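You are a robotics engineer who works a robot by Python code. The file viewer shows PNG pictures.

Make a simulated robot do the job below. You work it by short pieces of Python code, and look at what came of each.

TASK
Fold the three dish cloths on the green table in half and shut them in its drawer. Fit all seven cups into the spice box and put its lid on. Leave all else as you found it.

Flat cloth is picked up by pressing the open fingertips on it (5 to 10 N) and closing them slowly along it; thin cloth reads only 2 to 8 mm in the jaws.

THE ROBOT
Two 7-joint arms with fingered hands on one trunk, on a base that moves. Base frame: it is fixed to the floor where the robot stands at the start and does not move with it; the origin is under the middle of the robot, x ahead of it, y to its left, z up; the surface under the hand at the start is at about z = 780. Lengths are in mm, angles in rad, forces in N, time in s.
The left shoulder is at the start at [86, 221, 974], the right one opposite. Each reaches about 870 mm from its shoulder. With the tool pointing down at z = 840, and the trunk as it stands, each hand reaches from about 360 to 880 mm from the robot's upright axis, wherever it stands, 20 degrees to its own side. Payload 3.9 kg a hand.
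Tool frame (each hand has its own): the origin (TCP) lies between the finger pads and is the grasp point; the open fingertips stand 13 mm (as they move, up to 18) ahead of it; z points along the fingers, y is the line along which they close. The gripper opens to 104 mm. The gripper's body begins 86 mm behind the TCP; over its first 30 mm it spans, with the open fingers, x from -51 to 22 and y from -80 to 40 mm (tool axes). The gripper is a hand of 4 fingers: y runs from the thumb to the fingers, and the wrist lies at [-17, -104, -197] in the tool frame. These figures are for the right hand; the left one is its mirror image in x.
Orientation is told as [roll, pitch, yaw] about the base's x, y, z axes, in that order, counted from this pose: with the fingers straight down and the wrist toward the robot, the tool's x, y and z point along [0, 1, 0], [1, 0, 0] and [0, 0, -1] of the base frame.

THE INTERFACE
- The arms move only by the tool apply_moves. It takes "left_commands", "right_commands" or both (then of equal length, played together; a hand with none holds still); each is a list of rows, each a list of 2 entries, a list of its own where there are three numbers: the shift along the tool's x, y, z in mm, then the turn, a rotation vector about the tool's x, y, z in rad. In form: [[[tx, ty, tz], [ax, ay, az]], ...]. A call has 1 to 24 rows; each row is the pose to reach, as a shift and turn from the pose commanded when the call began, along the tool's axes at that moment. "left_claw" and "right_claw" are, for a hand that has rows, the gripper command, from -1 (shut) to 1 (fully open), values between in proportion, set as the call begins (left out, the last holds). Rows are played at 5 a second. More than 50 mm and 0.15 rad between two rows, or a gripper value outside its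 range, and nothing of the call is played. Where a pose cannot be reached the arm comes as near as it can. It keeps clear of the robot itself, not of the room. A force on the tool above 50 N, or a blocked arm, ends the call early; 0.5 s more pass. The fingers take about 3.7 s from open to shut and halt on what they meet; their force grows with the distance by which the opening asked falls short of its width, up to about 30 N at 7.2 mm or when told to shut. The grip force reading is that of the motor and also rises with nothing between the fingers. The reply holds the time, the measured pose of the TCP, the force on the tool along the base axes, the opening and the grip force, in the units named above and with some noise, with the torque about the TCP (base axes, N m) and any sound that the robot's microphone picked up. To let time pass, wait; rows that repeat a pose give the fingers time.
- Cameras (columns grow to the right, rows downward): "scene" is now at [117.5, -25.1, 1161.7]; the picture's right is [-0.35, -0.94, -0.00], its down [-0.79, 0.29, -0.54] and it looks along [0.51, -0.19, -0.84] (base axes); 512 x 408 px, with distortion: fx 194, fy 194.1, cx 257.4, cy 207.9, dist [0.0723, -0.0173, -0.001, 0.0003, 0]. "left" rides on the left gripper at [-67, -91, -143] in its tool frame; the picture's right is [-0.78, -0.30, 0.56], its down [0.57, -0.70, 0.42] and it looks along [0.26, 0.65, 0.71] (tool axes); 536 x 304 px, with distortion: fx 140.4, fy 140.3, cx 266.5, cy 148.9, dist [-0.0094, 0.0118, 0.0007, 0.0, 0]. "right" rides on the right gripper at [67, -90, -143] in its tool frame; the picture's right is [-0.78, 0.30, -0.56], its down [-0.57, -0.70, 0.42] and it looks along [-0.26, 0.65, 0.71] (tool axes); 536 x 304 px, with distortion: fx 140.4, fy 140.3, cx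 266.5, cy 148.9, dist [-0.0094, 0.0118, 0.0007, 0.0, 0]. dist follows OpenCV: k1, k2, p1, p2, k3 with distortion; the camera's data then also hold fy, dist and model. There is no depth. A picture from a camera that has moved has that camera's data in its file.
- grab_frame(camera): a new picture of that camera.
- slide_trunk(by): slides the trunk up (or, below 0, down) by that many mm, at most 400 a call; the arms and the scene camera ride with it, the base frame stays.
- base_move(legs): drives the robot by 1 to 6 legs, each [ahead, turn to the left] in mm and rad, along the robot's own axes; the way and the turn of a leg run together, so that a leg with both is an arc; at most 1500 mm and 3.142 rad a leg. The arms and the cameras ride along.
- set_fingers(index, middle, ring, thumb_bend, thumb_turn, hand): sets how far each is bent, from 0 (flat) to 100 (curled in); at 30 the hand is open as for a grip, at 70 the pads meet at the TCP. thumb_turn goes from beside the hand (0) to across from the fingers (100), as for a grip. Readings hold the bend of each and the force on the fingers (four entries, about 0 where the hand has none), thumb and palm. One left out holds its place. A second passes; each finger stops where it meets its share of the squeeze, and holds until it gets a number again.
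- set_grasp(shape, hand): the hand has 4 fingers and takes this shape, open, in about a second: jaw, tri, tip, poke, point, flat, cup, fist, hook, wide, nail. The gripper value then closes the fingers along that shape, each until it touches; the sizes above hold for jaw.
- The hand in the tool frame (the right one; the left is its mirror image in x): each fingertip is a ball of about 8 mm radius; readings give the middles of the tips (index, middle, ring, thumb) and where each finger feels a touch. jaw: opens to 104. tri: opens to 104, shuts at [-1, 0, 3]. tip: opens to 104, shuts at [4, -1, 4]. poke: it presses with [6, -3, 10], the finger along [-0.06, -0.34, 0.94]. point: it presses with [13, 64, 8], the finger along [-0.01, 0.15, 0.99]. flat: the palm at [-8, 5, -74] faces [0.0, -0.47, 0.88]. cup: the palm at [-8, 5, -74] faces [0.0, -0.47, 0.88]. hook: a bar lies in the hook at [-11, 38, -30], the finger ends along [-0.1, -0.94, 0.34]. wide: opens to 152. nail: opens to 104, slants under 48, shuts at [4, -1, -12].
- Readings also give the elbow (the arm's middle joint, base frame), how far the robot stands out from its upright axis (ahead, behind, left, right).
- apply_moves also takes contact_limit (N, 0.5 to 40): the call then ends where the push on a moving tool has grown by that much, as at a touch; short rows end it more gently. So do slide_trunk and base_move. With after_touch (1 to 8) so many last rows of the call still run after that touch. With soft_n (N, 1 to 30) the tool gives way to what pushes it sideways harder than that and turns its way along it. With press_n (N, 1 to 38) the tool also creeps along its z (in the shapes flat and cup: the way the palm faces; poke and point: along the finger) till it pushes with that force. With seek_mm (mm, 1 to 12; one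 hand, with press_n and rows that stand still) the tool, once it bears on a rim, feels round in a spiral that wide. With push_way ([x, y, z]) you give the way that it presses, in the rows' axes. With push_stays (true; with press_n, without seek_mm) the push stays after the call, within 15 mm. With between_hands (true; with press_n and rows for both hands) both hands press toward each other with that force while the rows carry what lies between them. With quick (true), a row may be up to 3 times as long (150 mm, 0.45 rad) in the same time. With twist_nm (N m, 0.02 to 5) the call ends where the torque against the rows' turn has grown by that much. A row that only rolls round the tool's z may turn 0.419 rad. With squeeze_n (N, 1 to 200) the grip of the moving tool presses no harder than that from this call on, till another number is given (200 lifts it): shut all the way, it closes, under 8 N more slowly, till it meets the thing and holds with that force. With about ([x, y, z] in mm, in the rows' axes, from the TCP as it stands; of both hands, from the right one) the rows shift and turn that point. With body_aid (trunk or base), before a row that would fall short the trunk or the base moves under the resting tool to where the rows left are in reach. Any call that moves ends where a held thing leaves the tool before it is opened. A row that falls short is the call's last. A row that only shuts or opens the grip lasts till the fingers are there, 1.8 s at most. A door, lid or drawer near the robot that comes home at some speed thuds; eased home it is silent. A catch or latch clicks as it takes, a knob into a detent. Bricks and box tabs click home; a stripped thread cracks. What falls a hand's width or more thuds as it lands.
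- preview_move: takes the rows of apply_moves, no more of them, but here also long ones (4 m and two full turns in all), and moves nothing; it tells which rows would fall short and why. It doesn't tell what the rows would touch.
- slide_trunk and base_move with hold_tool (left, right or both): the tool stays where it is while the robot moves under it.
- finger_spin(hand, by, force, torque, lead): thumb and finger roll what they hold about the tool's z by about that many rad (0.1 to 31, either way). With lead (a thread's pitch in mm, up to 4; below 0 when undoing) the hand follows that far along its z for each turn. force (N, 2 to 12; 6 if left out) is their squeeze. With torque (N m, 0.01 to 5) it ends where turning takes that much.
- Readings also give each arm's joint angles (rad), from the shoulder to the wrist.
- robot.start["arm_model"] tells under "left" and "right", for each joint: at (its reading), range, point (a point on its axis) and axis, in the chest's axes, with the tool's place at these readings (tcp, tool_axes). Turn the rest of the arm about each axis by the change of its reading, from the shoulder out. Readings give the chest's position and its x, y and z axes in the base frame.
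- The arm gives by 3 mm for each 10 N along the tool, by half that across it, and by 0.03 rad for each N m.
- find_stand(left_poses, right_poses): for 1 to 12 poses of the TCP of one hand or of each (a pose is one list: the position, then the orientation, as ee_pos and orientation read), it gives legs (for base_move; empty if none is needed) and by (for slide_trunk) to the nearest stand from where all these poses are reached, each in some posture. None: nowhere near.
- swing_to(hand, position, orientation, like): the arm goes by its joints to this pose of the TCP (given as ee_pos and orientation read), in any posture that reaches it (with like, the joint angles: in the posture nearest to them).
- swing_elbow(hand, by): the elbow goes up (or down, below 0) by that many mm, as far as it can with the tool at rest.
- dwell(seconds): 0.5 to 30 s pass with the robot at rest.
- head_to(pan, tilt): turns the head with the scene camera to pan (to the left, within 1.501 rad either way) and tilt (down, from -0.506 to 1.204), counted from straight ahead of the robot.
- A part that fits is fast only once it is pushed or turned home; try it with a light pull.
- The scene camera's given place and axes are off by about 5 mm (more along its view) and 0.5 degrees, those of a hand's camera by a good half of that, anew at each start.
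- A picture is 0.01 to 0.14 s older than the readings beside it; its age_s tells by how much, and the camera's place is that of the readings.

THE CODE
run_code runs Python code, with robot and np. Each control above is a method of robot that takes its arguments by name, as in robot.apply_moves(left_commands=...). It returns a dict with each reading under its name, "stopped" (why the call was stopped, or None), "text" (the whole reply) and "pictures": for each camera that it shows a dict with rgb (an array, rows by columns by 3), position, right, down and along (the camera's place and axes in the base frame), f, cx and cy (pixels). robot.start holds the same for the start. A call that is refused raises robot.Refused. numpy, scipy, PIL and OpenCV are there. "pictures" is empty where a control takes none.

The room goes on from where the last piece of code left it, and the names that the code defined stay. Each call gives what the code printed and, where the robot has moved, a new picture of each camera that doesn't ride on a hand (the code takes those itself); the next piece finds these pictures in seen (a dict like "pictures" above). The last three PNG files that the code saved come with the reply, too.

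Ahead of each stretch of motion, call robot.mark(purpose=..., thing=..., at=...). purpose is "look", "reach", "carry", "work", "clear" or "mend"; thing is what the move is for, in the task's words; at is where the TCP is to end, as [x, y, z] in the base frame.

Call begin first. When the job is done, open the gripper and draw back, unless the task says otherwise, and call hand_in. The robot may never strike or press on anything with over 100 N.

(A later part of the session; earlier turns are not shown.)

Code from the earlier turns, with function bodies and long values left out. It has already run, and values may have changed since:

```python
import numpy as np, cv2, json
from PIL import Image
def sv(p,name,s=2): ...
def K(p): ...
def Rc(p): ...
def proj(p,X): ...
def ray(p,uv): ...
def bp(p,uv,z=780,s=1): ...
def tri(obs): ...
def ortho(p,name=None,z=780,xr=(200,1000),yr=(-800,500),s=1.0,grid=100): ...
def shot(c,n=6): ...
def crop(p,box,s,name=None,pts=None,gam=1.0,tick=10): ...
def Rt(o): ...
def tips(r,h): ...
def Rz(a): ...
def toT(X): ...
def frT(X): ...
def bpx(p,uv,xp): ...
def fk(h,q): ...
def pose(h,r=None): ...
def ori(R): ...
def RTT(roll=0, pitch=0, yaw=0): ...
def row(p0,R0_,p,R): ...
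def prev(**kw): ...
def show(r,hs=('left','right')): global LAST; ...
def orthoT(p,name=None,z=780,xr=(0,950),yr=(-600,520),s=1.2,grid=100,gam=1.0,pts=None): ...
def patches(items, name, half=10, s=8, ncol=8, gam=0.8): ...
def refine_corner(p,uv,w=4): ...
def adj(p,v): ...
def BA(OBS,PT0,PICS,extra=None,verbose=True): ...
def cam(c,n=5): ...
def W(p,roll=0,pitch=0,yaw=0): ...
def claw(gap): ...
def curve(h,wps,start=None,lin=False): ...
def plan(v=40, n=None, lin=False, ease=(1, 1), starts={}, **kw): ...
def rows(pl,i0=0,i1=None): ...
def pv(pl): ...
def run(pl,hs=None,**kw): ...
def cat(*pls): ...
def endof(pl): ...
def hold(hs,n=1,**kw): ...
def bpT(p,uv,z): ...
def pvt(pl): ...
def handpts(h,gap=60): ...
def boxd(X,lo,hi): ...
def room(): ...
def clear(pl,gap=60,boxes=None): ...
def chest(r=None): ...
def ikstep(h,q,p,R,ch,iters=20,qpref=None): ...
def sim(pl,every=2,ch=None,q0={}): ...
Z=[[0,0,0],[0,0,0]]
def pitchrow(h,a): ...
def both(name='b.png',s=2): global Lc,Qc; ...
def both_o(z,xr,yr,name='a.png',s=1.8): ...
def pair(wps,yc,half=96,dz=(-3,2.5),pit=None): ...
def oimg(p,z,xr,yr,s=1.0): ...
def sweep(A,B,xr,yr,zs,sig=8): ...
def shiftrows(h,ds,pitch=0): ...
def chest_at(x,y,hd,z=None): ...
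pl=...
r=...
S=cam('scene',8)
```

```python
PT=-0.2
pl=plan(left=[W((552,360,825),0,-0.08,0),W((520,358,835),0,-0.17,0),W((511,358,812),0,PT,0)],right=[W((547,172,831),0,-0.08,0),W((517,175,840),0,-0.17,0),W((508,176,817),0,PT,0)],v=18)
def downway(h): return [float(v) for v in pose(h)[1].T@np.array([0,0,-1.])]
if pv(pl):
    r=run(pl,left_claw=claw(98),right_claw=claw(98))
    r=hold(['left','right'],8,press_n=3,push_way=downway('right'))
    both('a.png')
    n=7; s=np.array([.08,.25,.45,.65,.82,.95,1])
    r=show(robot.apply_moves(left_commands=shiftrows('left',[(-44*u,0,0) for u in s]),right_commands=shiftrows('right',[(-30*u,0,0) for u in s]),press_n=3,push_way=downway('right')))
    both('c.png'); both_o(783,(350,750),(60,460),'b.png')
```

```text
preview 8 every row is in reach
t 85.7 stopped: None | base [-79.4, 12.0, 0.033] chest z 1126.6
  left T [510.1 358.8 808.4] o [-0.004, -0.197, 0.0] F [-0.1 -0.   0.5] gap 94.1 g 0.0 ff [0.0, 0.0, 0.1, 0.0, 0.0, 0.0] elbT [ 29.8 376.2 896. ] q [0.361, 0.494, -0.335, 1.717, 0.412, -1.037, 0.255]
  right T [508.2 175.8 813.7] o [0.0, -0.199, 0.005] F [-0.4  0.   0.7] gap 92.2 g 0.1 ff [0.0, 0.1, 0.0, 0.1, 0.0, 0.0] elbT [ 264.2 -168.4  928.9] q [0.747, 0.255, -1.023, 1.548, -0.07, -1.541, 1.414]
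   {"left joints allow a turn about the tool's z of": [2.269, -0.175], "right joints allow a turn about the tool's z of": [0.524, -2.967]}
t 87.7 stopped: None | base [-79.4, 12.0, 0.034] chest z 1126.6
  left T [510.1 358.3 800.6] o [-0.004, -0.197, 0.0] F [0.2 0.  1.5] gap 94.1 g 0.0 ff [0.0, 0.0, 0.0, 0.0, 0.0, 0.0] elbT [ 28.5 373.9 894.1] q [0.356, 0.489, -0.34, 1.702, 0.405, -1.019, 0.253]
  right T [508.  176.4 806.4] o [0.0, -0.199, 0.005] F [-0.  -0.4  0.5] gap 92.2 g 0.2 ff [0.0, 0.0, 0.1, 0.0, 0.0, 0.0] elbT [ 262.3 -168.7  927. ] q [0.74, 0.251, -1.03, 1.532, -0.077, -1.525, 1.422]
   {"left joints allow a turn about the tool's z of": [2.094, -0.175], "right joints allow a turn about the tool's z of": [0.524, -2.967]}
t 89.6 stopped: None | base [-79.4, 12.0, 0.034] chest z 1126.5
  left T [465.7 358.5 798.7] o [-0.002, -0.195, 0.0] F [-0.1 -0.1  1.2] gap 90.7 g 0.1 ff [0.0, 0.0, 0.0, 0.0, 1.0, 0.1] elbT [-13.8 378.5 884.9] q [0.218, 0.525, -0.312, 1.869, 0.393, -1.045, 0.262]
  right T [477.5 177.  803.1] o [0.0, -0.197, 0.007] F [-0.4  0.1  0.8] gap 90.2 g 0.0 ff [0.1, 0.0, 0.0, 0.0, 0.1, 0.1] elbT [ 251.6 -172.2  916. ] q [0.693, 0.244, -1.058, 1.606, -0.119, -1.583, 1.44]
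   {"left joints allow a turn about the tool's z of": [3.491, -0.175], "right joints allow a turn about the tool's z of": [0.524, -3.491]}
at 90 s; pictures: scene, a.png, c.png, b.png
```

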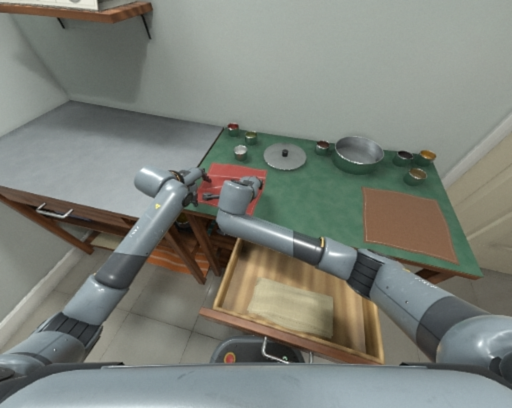

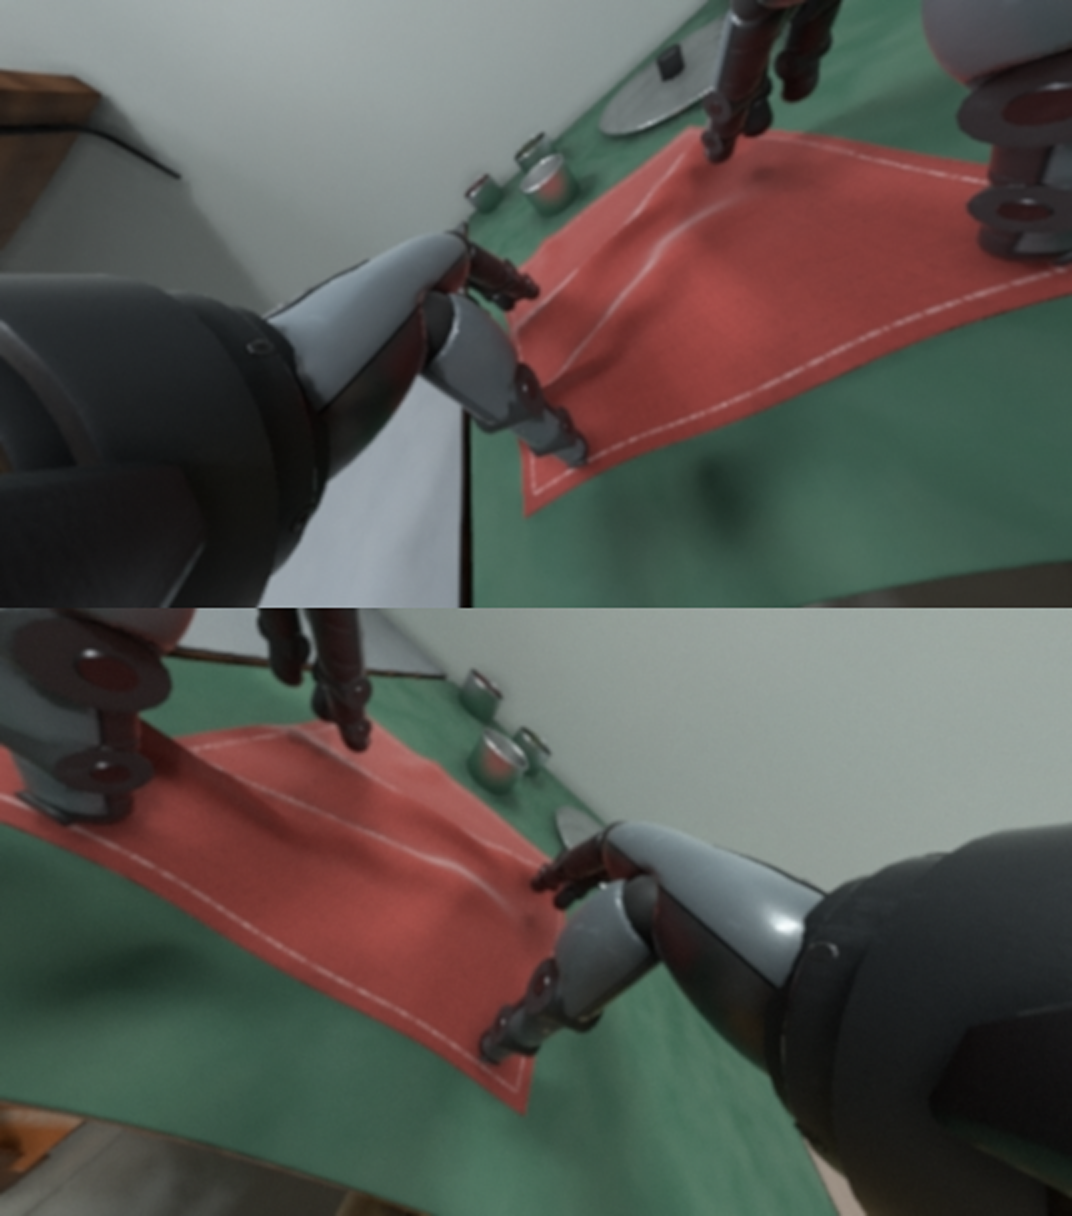

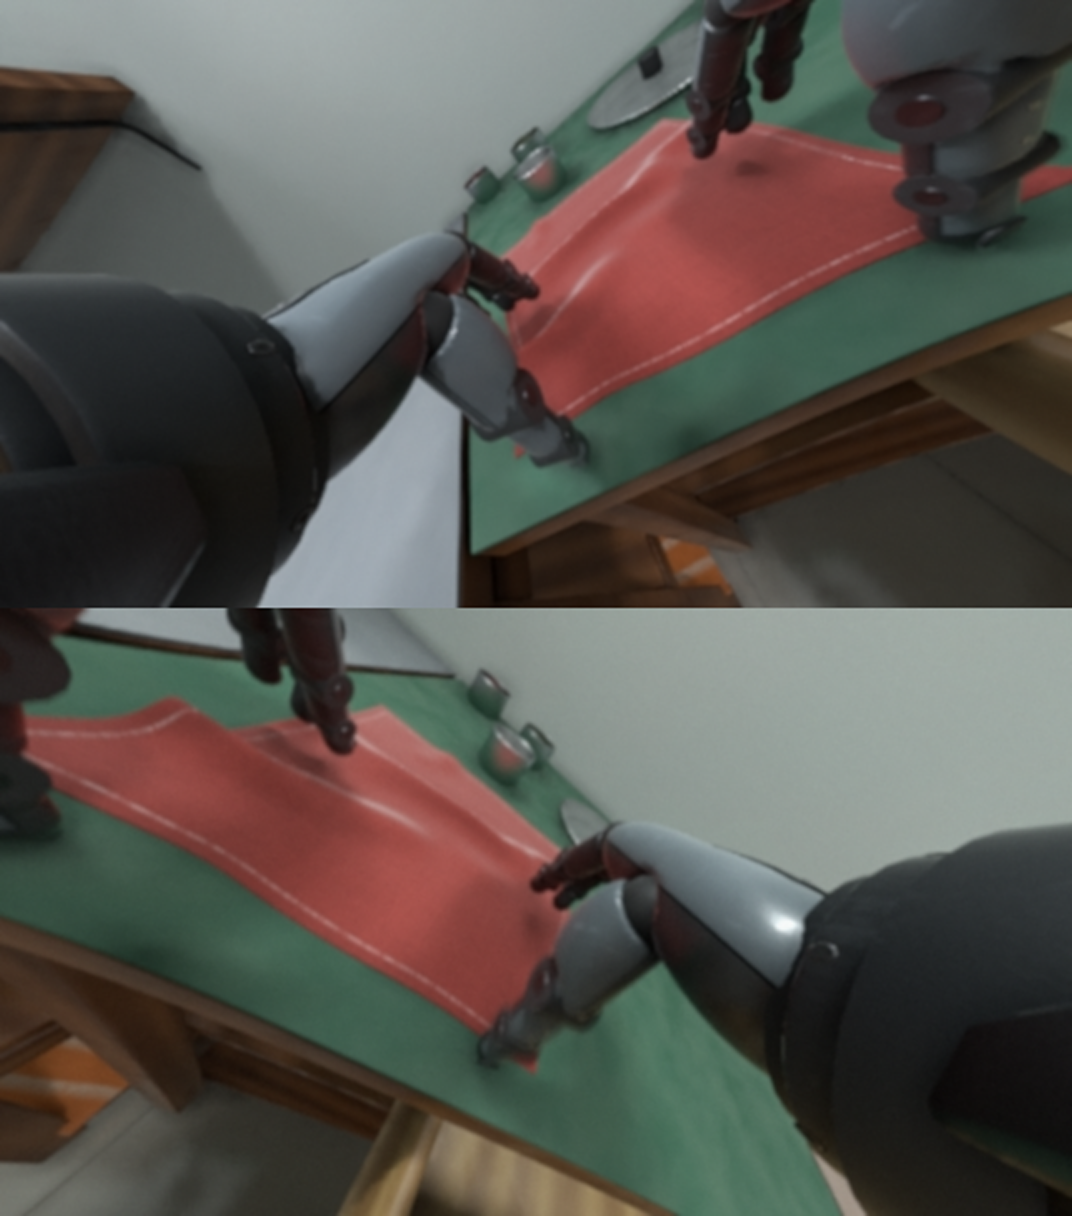

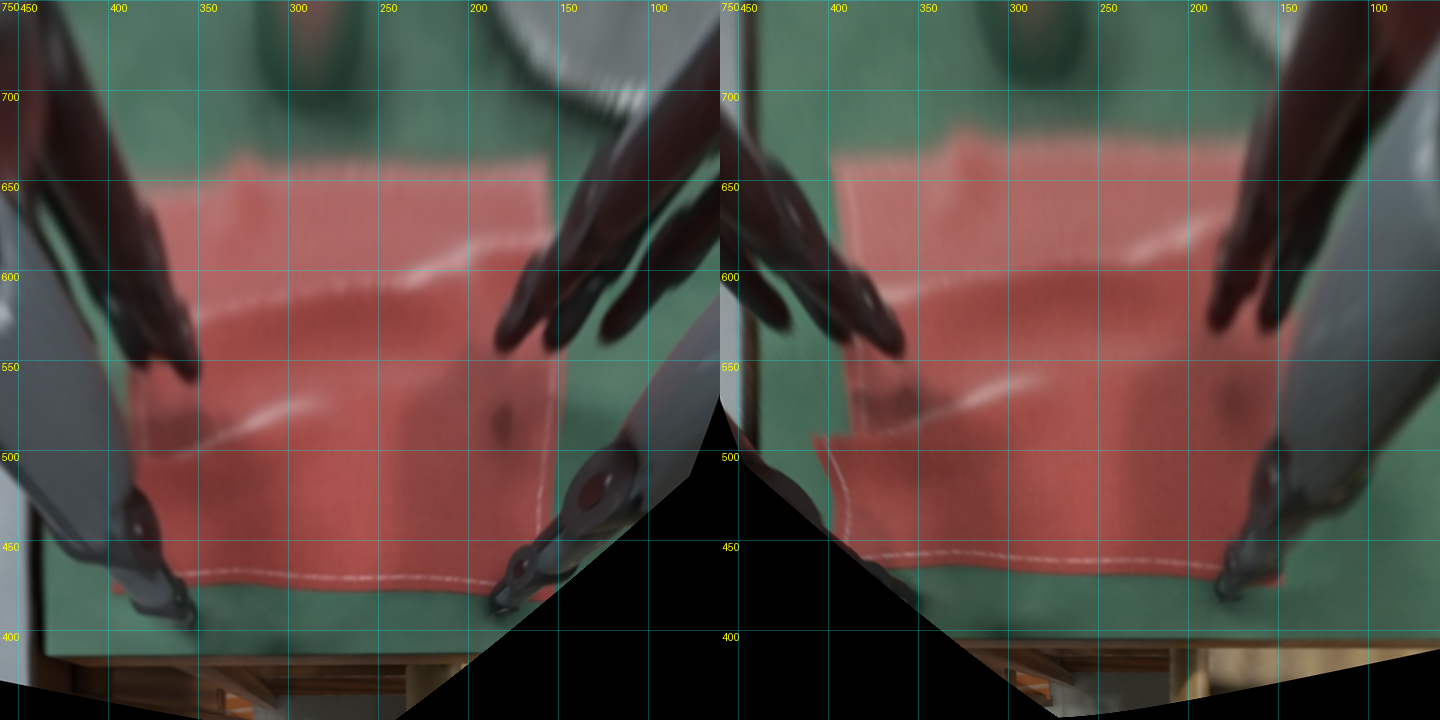

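```python
pl=plan(left=[W((470,358,812),0,PT,0),W((503,356,814),0,PT,0),W((508,356,801),0,PT,0)],right=[W((481,177,817),0,PT,0),W((507,180,819),0,PT,0),W((512,180,805),0,PT,0)],v=16)
r=run(pl)
r=hold(['left','right'],7,press_n=6,push_way=downway('right'))
print(r['left_mean force'],r['right_mean force'])
both('a.png'); both_o(783,(350,750),(60,460),'b.png')
```

```text
t 93.6 stopped: None | base [-79.4, 12.0, 0.033] chest z 1126.6
  left T [508.5 356.7 801.3] o [-0.002, -0.203, 0.0] F [-0.1 -0.1  0.2] gap 97.4 g 0.0 ff [0.1, 0.0, 0.0, 0.0, 0.0, 0.0] elbT [ 26.2 374.4 892.9] q [0.347, 0.487, -0.342, 1.716, 0.396, -1.018, 0.258]
  right T [513.3 179.2 805.4] o [0.002, -0.206, -0.006] F [-0.2 -0.6  1.5] gap 93.1 g 0.1 ff [0.1, 0.1, 0.1, 0.0, 0.0, 0.0] elbT [ 261.  -162.9  926.1] q [0.74, 0.229, -1.018, 1.499, -0.096, -1.515, 1.421]
   {"left joints allow a turn about the tool's z of": [2.269, -0.175], "right joints allow a turn about the tool's z of": [0.524, -2.967]}
t 95.5 stopped: None | base [-79.4, 12.0, 0.033] chest z 1126.5
  left T [508.5 355.7 799.7] o [0.0, -0.199, -0.002] F [ 1.2 -0.   6.5] gap 96.5 g 0.1 ff [0.0, 0.2, 0.0, 0.0, 0.1, 0.0] elbT [ 27.4 373.5 893.1] q [0.349, 0.485, -0.346, 1.709, 0.394, -1.016, 0.258]
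  right T [512.7 179.4 804.6] o [0.002, -0.201, -0.007] F [1.8 0.5 5.7] gap 93.8 g 0.1 ff [0.0, 0.0, 0.1, 0.0, 0.0, 0.0] elbT [ 260.6 -162.   925.8] q [0.74, 0.225, -1.016, 1.492, -0.093, -1.513, 1.419]
   {"left joints allow a turn about the tool's z of": [2.269, -0.175], "right joints allow a turn about the tool's z of": [0.524, -2.793]}
[0.77, -0.21, 5.01] [1.05, -0.33, 4.65]
at 96 s; pictures: scene, a.png, b.png
```

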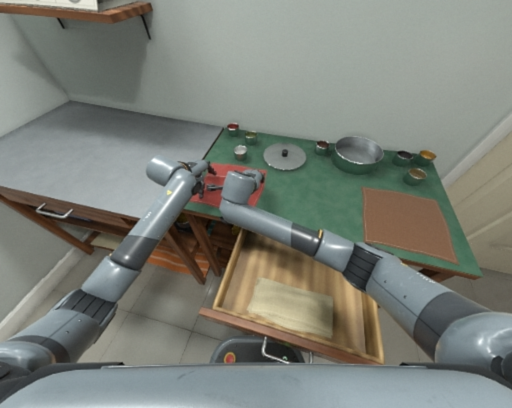

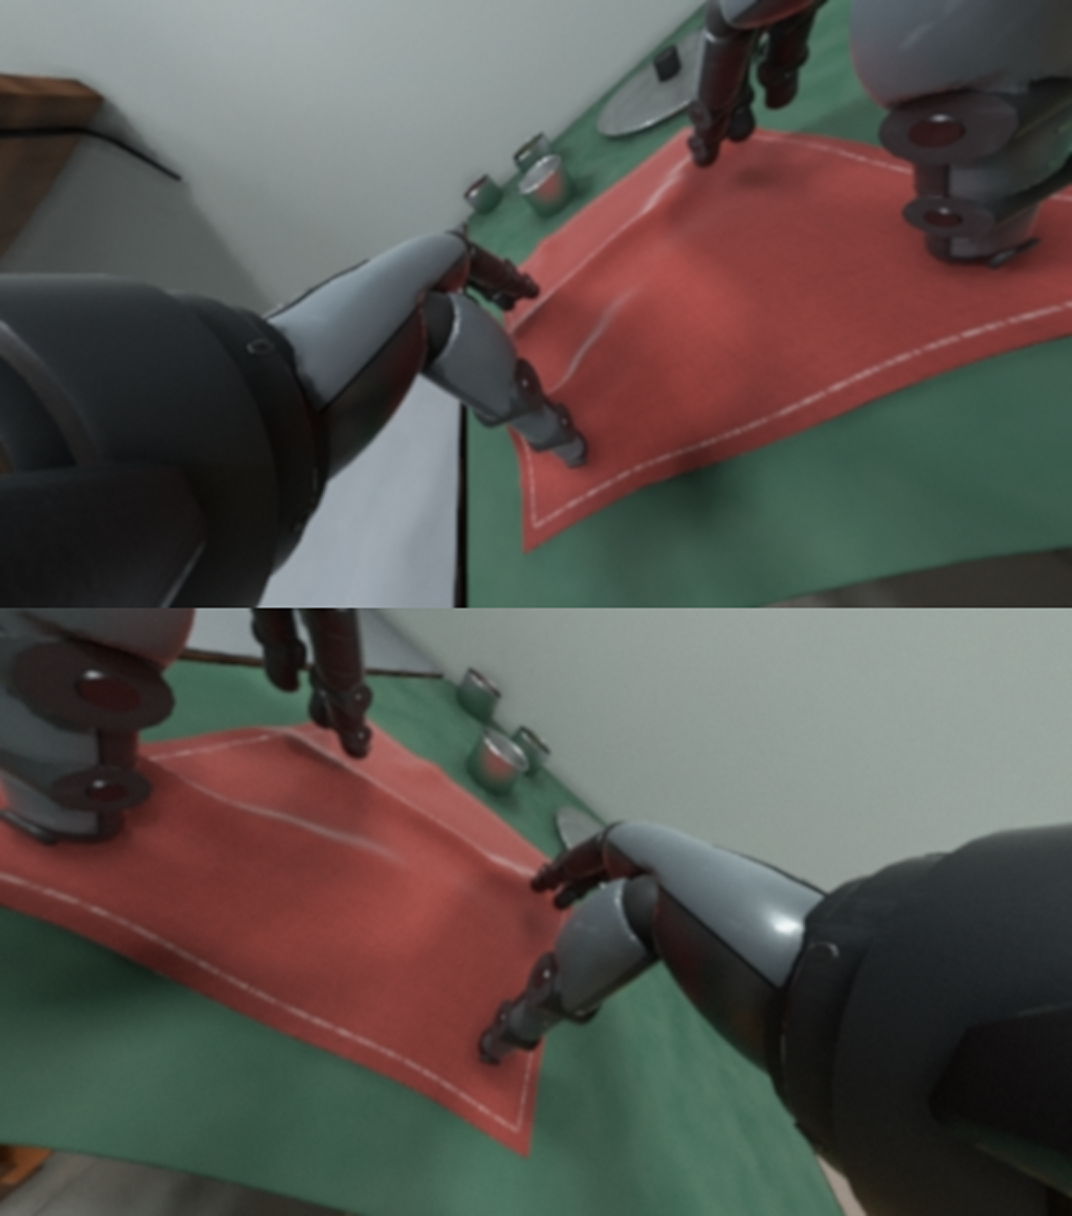

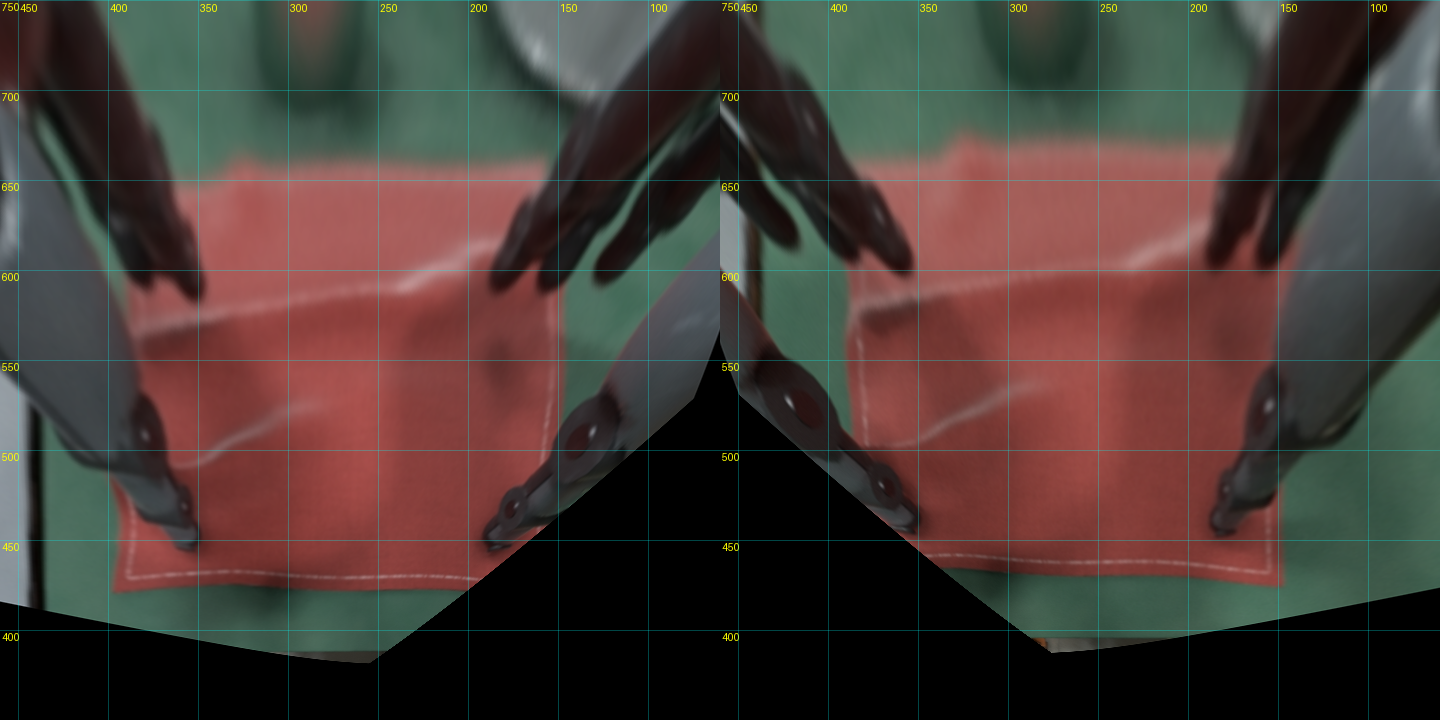

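```python
s=np.array([.08,.25,.45,.65,.82,.95,1])
r=show(robot.apply_moves(left_commands=shiftrows('left',[(-32*u,0,0) for u in s]),right_commands=shiftrows('right',[(-22*u,0,0) for u in s]),press_n=6,push_way=downway('right')))
both('a.png'); both_o(783,(350,750),(60,460),'b.png')
```

```text
t 97.3 stopped: None | base [-79.4, 12.0, 0.033] chest z 1126.7
  left T [477.6 355.5 799.6] o [0.002, -0.201, -0.002] F [ 3.4 -0.1  6.5] gap 100.4 g 0.1 ff [0.0, 0.0, 0.0, 0.1, 0.1, 0.0] elbT [ -3.3 376.9 886.2] q [0.251, 0.513, -0.325, 1.831, 0.382, -1.037, 0.267]
  right T [491.4 178.5 803.7] o [0.0, -0.203, -0.005] F [ 2.4 -0.7  4.2] gap 95.9 g 0.1 ff [0.0, 0.1, 0.1, 0.0, 0.1, 0.0] elbT [ 253.  -164.8  918. ] q [0.705, 0.223, -1.033, 1.552, -0.124, -1.559, 1.428]
   {"left joints allow a turn about the tool's z of": [3.491, -0.175], "right joints allow a turn about the tool's z of": [0.524, -3.142]}
at 97 s; pictures: scene, a.png, b.png
```

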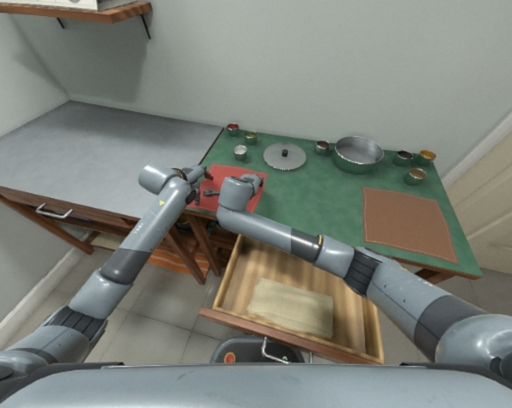

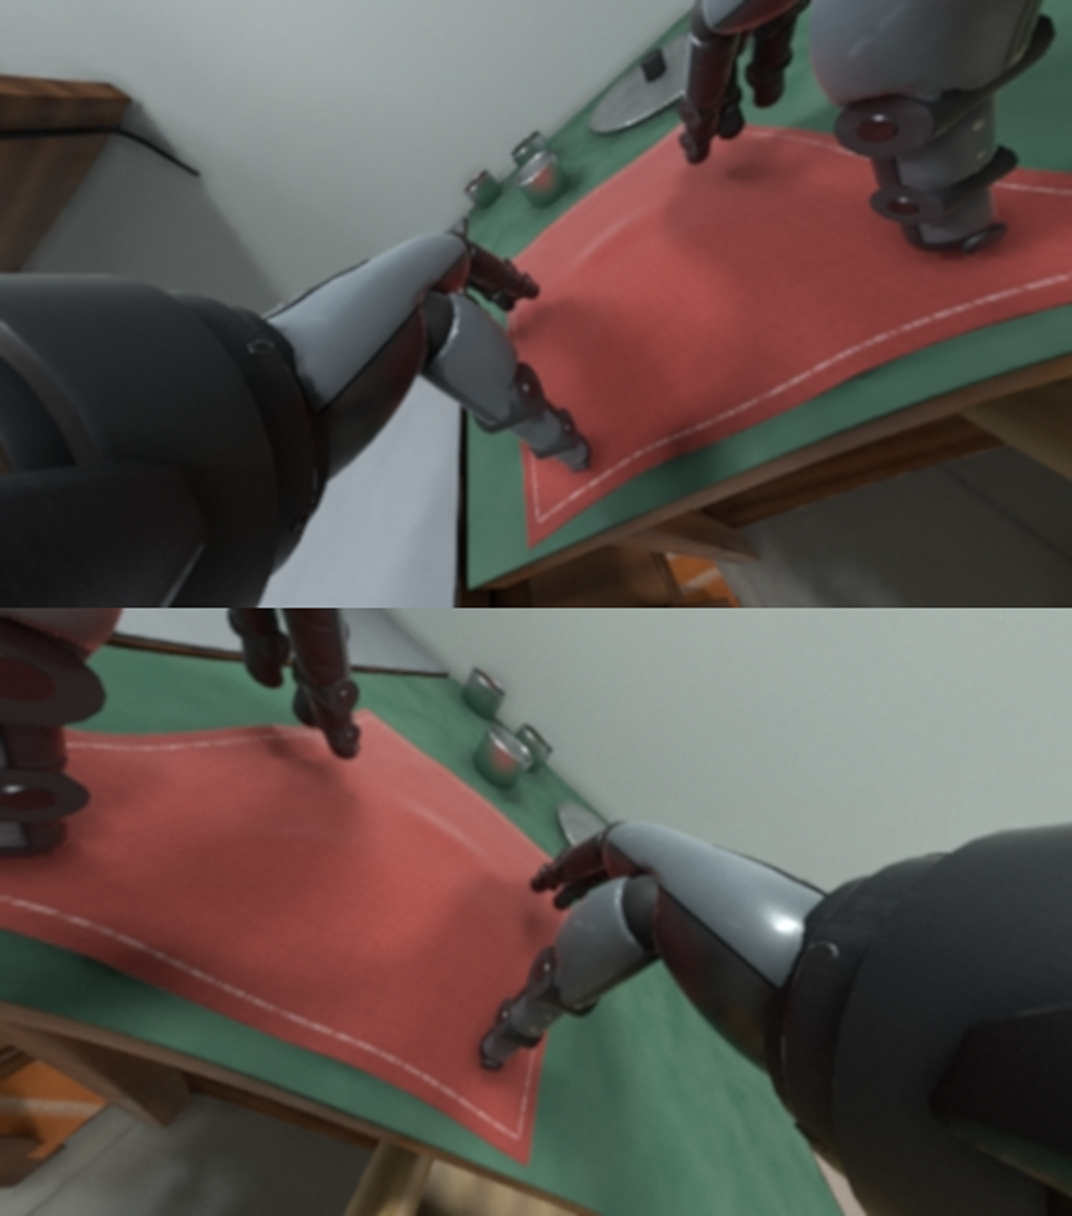

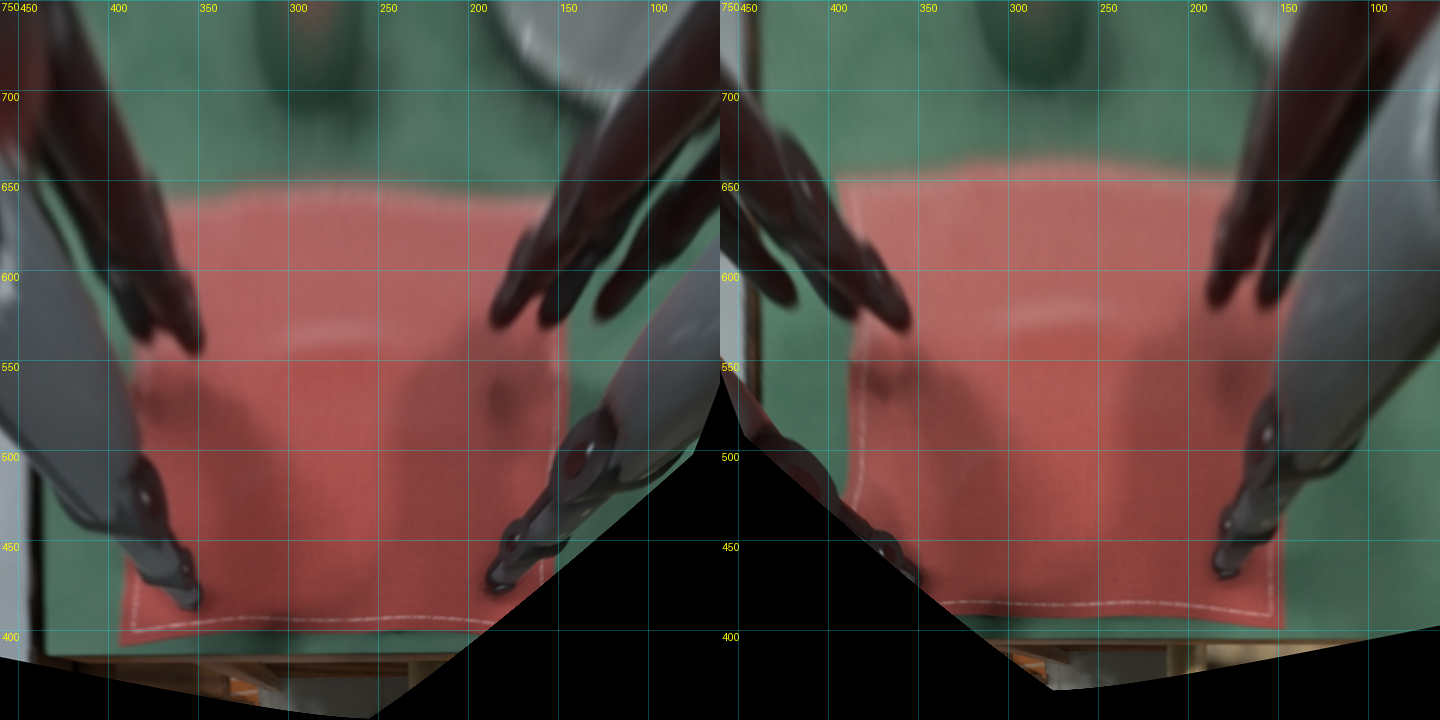

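```python
robot.mark(purpose='reach',thing='red dish cloth',at=frT([531,178,796]).tolist())
pl=plan(left=[W((484,357,818),0,-0.16,0),W((515,359,818),0,-0.04,0),W((523,359,795),0,-0.008,0)],right=[W((497,178,822),0,-0.16,0),W((524,176,823),0,-0.05,0),W((531,176,800.5),0,-0.022,0)],v=16)
if pv(pl):
    r=run(pl,left_claw=claw(62),right_claw=claw(62))
    r=hold(['left','right'],7,press_n=10)
    def MT(r): return {h:toT(r[h+'_moment']).round(2).tolist() for h in('left','right')}
    print(MT(r))
    both('a.png'); both_o(783,(350,750),(60,460),'b.png')
```

```text
preview 8 every row is in reach
t 99.3 stopped: None | base [-79.4, 12.0, 0.033] chest z 1126.8
  left T [521.7 359.8 792. ] o [-0.007, -0.019, 0.0] F [-0.  -0.4  0.6] gap 62.5 g 0.1 ff [0.1, 0.0, 0.0, 0.1, 0.0, 0.1] elbT [ 71.  376.3 916. ] q [0.51, 0.483, -0.379, 1.545, 0.503, -1.175, 0.239]
  right T [530.3 176.1 797.7] o [-0.002, -0.026, -0.002] F [ 0.1 -0.2  0.4] gap 60.7 g 0.2 ff [0.1, 0.0, 0.0, 0.0, 0.1, 0.0] elbT [ 276.4 -154.3  945. ] q [0.819, 0.23, -0.955, 1.408, 0.145, -1.503, 1.339]
   {"left joints allow a turn about the tool's z of": [1.396, -0.175], "right joints allow a turn about the tool's z of": [0.524, -2.269]}
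t 100.9 stopped: None | base [-79.4, 12.0, 0.033] chest z 1126.8
  left T [521.7 358.4 791. ] o [-0.002, -0.01, 0.002] F [1.4 0.  9.8] gap 62.3 g 0.1 ff [0.1, 0.0, 0.0, 0.1, 0.1, 0.0] elbT [ 73.  374.8 917. ] q [0.518, 0.478, -0.386, 1.529, 0.501, -1.176, 0.239]
  right T [529.9 176.7 795.9] o [0.004, -0.022, -0.002] F [ 1.3 -0.9 10.8] gap 61.6 g 0.1 ff [0.1, 0.0, 0.0, 0.0, 0.1, 0.0] elbT [ 275.7 -152.3  944.1] q [0.819, 0.223, -0.951, 1.395, 0.147, -1.492, 1.337]
   {"left joints allow a turn about the tool's z of": [1.396, -0.175], "right joints allow a turn about the tool's z of": [0.524, -2.269]}
{'left': [0.07, 0.37, 0.02], 'right': [0.08, 0.39, 0.05]}
at 101 s; pictures: scene, a.png, b.png
```

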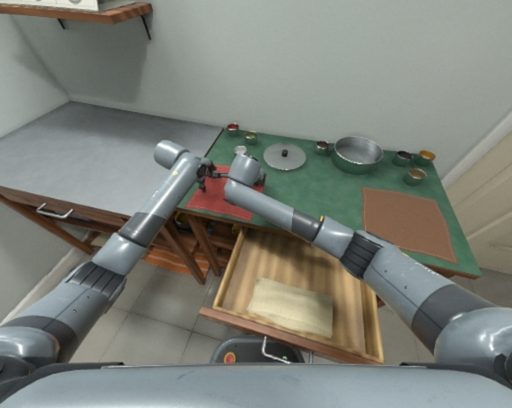

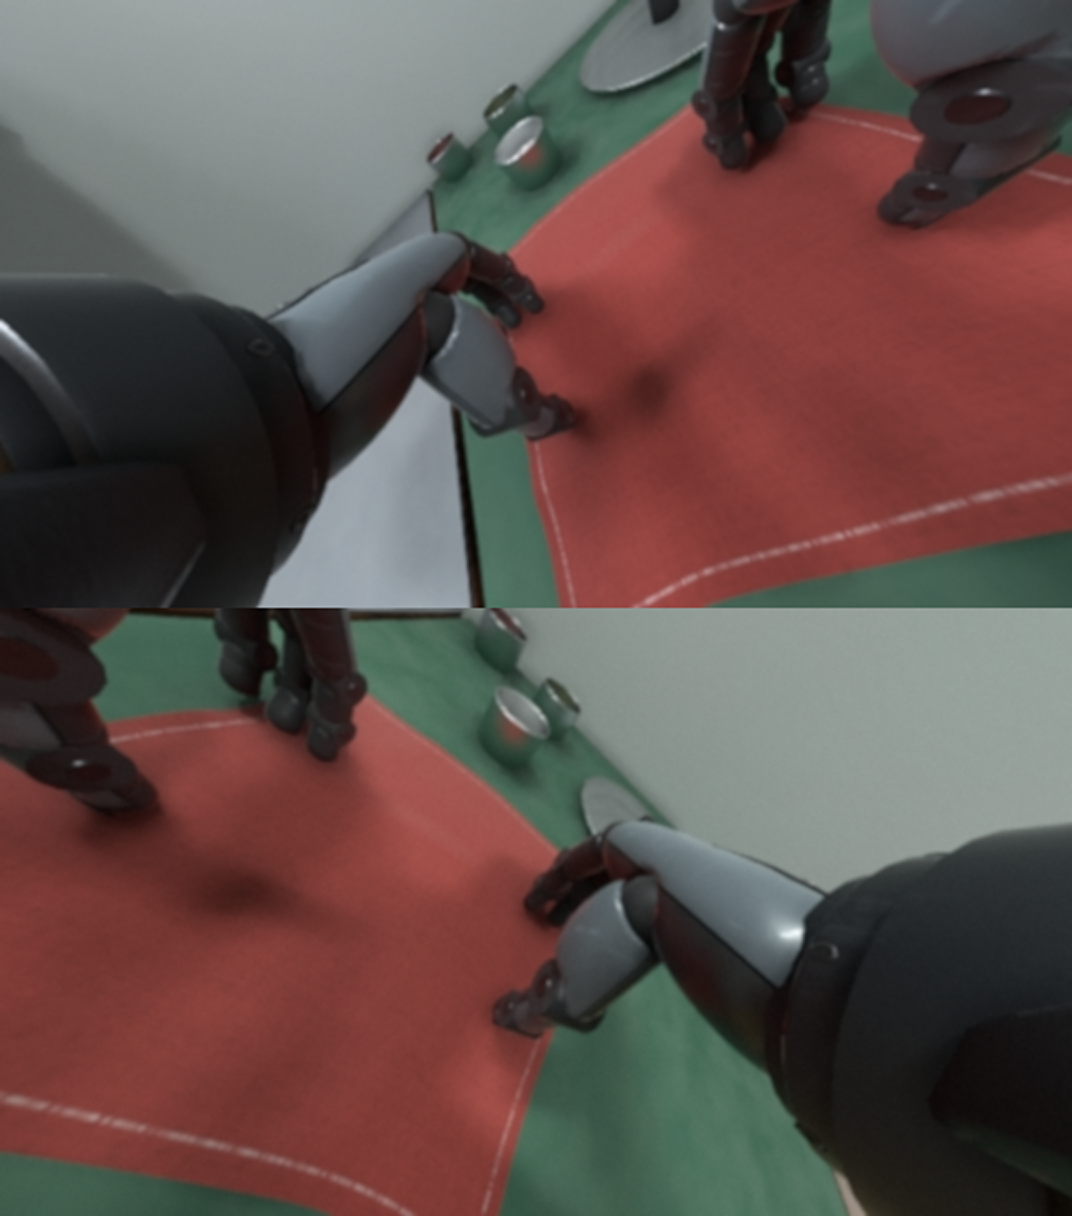

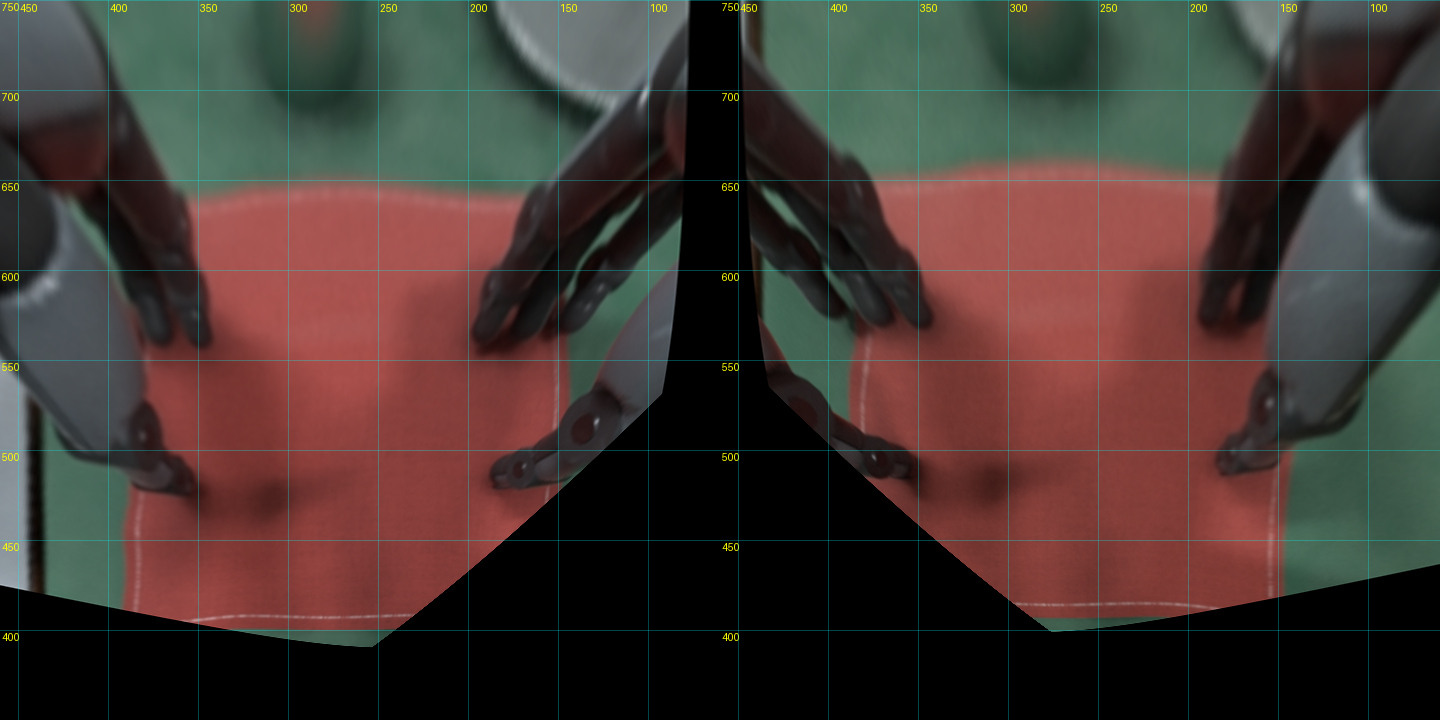

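```python
r=show(robot.apply_moves(left_commands=[pitchrow('left',0.019)]*3,right_commands=[pitchrow('right',0.018)]*3,press_n=10))
print(MT(r))
```

```text
t 102.0 stopped: None | base [-79.4, 12.0, 0.033] chest z 1126.8
  left T [521.8 358.8 790.9] o [-0.003, -0.005, -0.002] F [2.  0.3 9.7] gap 62.8 g 0.0 ff [0.0, 0.0, 0.1, 0.0, 0.0, 0.0] elbT [ 74.2 374.8 917. ] q [0.524, 0.48, -0.386, 1.524, 0.506, -1.182, 0.236]
  right T [530.3 176.8 795.9] o [0.003, -0.009, 0.002] F [-0.4 -1.1 10.5] gap 63.4 g 11.4 ff [0.1, 0.1, 0.0, 0.0, 0.0, 0.0] elbT [ 276.7 -151.1  945. ] q [0.824, 0.22, -0.944, 1.388, 0.161, -1.494, 1.326]
   {"left joints allow a turn about the tool's z of": [1.396, -0.175], "right joints allow a turn about the tool's z of": [0.524, -2.269]}
{'left': [0.08, 0.08, -0.06], 'right': [0.03, 0.22, 0.04]}
at 102 s; pictures: scene
```

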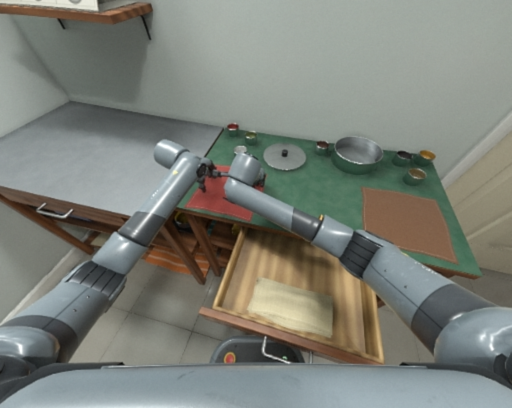

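```python
robot.mark(purpose='work',thing='red dish cloth',at=frT([560,176,795]).tolist())
ds=[(x,0,0) for x in (3,6,9,12,14,14)]
r=show(robot.apply_moves(left_commands=shiftrows('left',ds,0.010),right_commands=shiftrows('right',ds,0.016),press_n=10,left_claw=claw(34),right_claw=claw(34)))
print(MT(r),r['left_fingertips'],r['right_fingertips'])
both('a.png'); both_o(783,(350,750),(60,460),'b.png')
```

```text
t 103.3 stopped: stopped in row 4 (right hand): the held thing left the tool; the commanded pose is now the measured one | base [-79.5, 12.0, 0.034] chest z 1126.3
  left T [529.9 359.2 788.6] o [-0.003, -0.002, 0.003] F [ 0.1 -0.7  0.4] gap 15.8 g 21.9 ff [0.0, 0.1, 0.0, 0.1, 0.1, 0.1] elbT [ 81.9 372.6 920.1] q [0.55, 0.468, -0.393, 1.485, 0.504, -1.173, 0.237]
  right T [536.8 178.1 796.5] o [0.002, -0.003, 0.007] F [-3.7 -1.4  5.9] gap 33.3 g 0.0 ff [0.1, 0.0, 0.0, 0.0, 0.1, 0.0] elbT [ 278.2 -148.7  948.1] q [0.834, 0.218, -0.937, 1.367, 0.173, -1.482, 1.311]
   {"left joints allow a turn about the tool's z of": [1.222, -0.175], "right joints allow a turn about the tool's z of": [0.524, -2.094], 'stopped in row 4 (right hand)': 'the held thing left the tool; the commanded pose is now the measured one'}
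{'left': [0.07, 0.02, 0.04], 'right': [0.04, -0.09, 0.01]} [[-7.9, 9.9, 1.6], [11.7, 11.4, 0.6], [30.7, 14.4, 0.1], [-0.5, 2.0, -3.4]] [[9.0, 26.9, 4.2], [-11.0, 24.8, 4.3], [-32.8, 24.8, 0.7], [-0.6, -27.4, 2.9]]
at 104 s; pictures: scene, a.png, b.png
```

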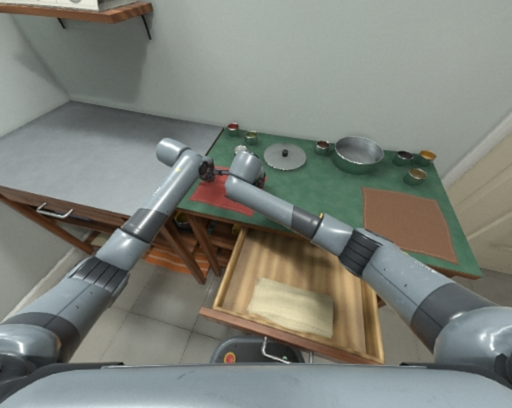

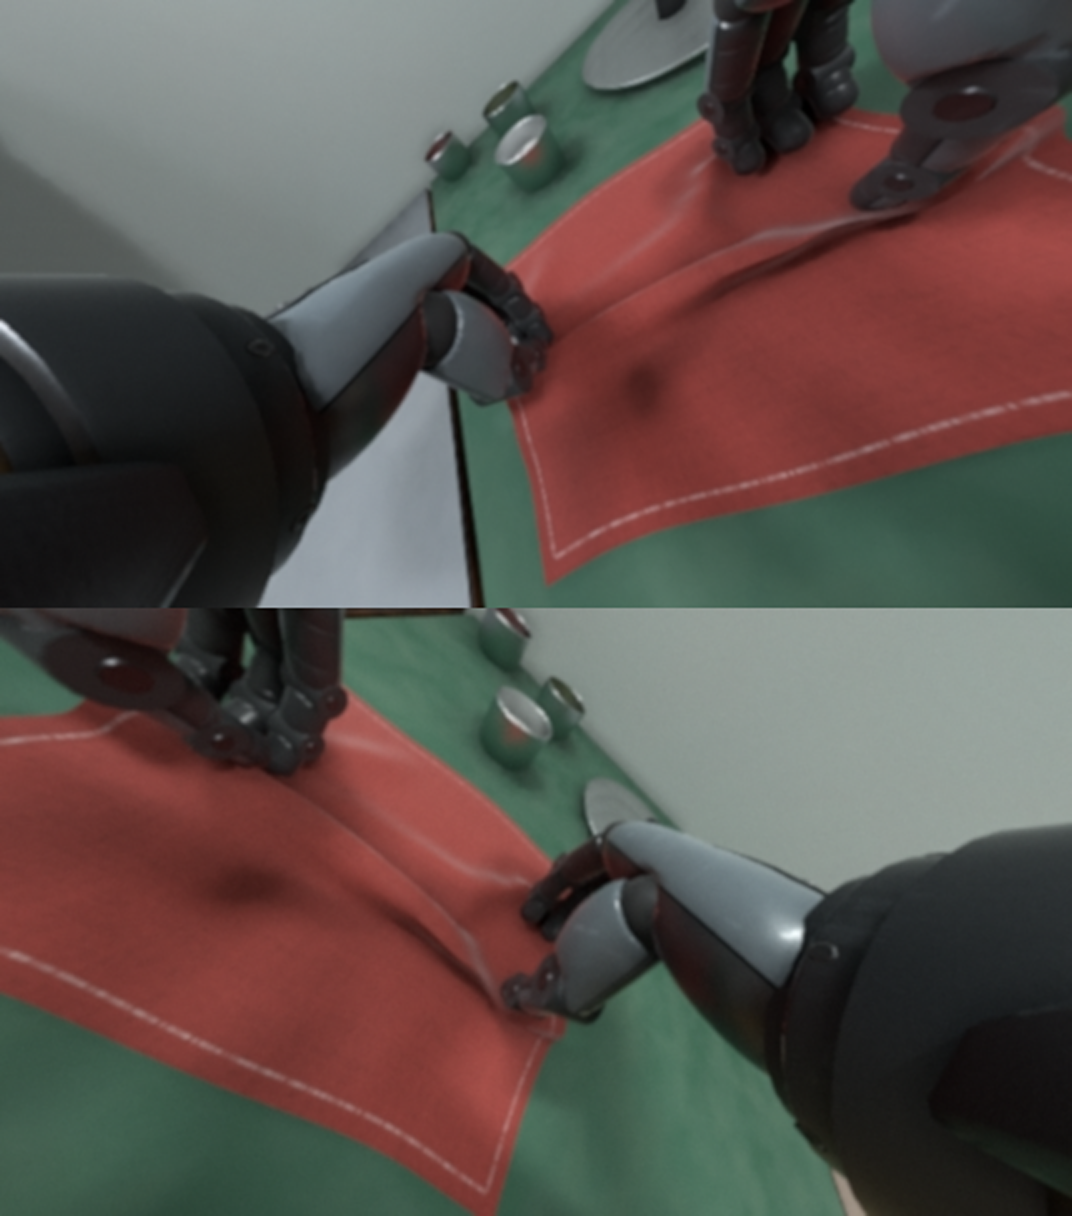

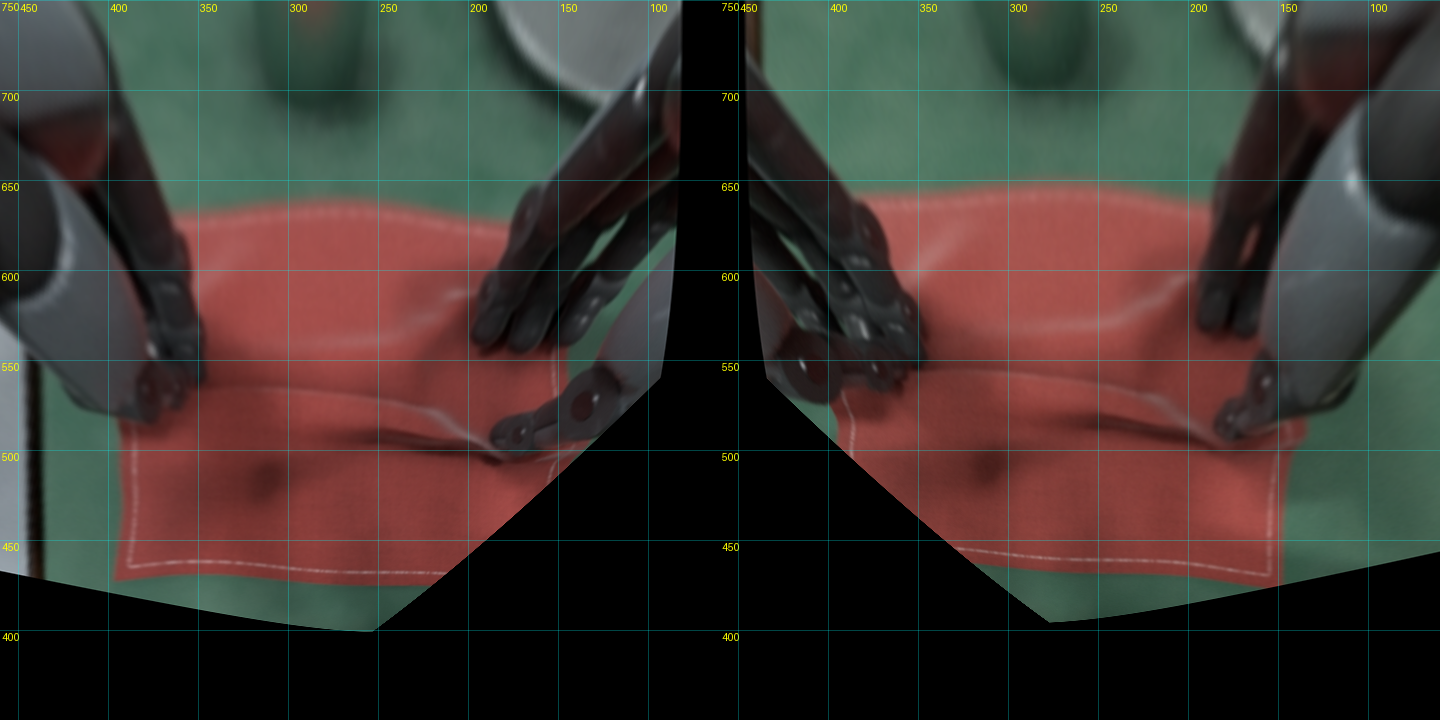

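```python
Lc=cam('left',10);Qc=cam('right',10)
a=crop(Lc,(330,40,536,170),7,'a.png',gam=0.7)
b=crop(Qc,(190,120,310,250),7,gam=0.7);c=crop(Qc,(20,20,180,150),5,gam=0.7)
I=Image.new('RGB',(b.width+c.width,b.height));I.paste(b,(0,0));I.paste(c,(b.width,0));I.save('b.png')
print(r['text'])
```

```text
clock: 103.3
left_ee_pos: [596.7, 231.9, 788.6]
left_orientation: [-0.003, -0.002, -0.222]
left_force: [-0.1, -0.7, 0.4]
left_moment: [0.07, 0.0, 0.04]
left_finger_gap: 15.8
left_grip_force: 21.9
left_shape: jaw
left_bend: [70.0, 70.0, 66.0, 78.0, 100.0]
left_finger forces: [0.0, 0.1, 0.0, 0.1, 0.1, 0.1]
left_fingertips: [[-7.9, 9.9, 1.6], [11.7, 11.4, 0.6], [30.7, 14.4, 0.1], [-0.5, 2.0, -3.4]]
left_joint angles: [0.55, 0.468, -0.393, 1.485, 0.504, -1.173, 0.237]
left_elbow: [163.0, 344.9, 920.1]
right_ee_pos: [563.0, 53.8, 796.5]
right_orientation: [0.002, -0.003, -0.218]
right_force: [-3.9, -0.5, 5.9]
right_moment: [0.02, -0.1, 0.01]
right_finger_gap: 33.3
right_grip_force: 0.0
right_shape: jaw
right_bend: [55.0, 57.0, 57.0, 60.0, 100.0]
right_finger forces: [0.1, 0.0, 0.0, 0.0, 0.1, 0.0]
right_fingertips: [[9.0, 26.9, 4.2], [-11.0, 24.8, 4.3], [-32.8, 24.8, 0.7], [-0.6, -27.4, 2.9]]
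right_joint angles: [0.834, 0.218, -0.937, 1.367, 0.173, -1.482, 1.311]
right_elbow: [238.0, -207.0, 948.1]
left joints allow a turn about the tool's z of: [1.222, -0.175]
right joints allow a turn about the tool's z of: [0.524, -2.094]
trunk travel left (down, up): [-579.0, 361.0]
robot x, y, heading: [-79.5, 12.0, 0.034]
stands out: [740.0, 240.0, 400.0, 300.0]
chest position: [-80.3, 10.1, 1126.3]
chest axes: [[0.9993, 0.0363, 0.0008], [-0.0363, 0.9993, -0.0002], [-0.0008, 0.0001, 1.0]]
head pan, tilt: [-0.002, 0.902]
stopped in row 4 (right hand): the held thing left the tool; the commanded pose is now the measured one
at 104 s; pictures: a.png, b.png
```

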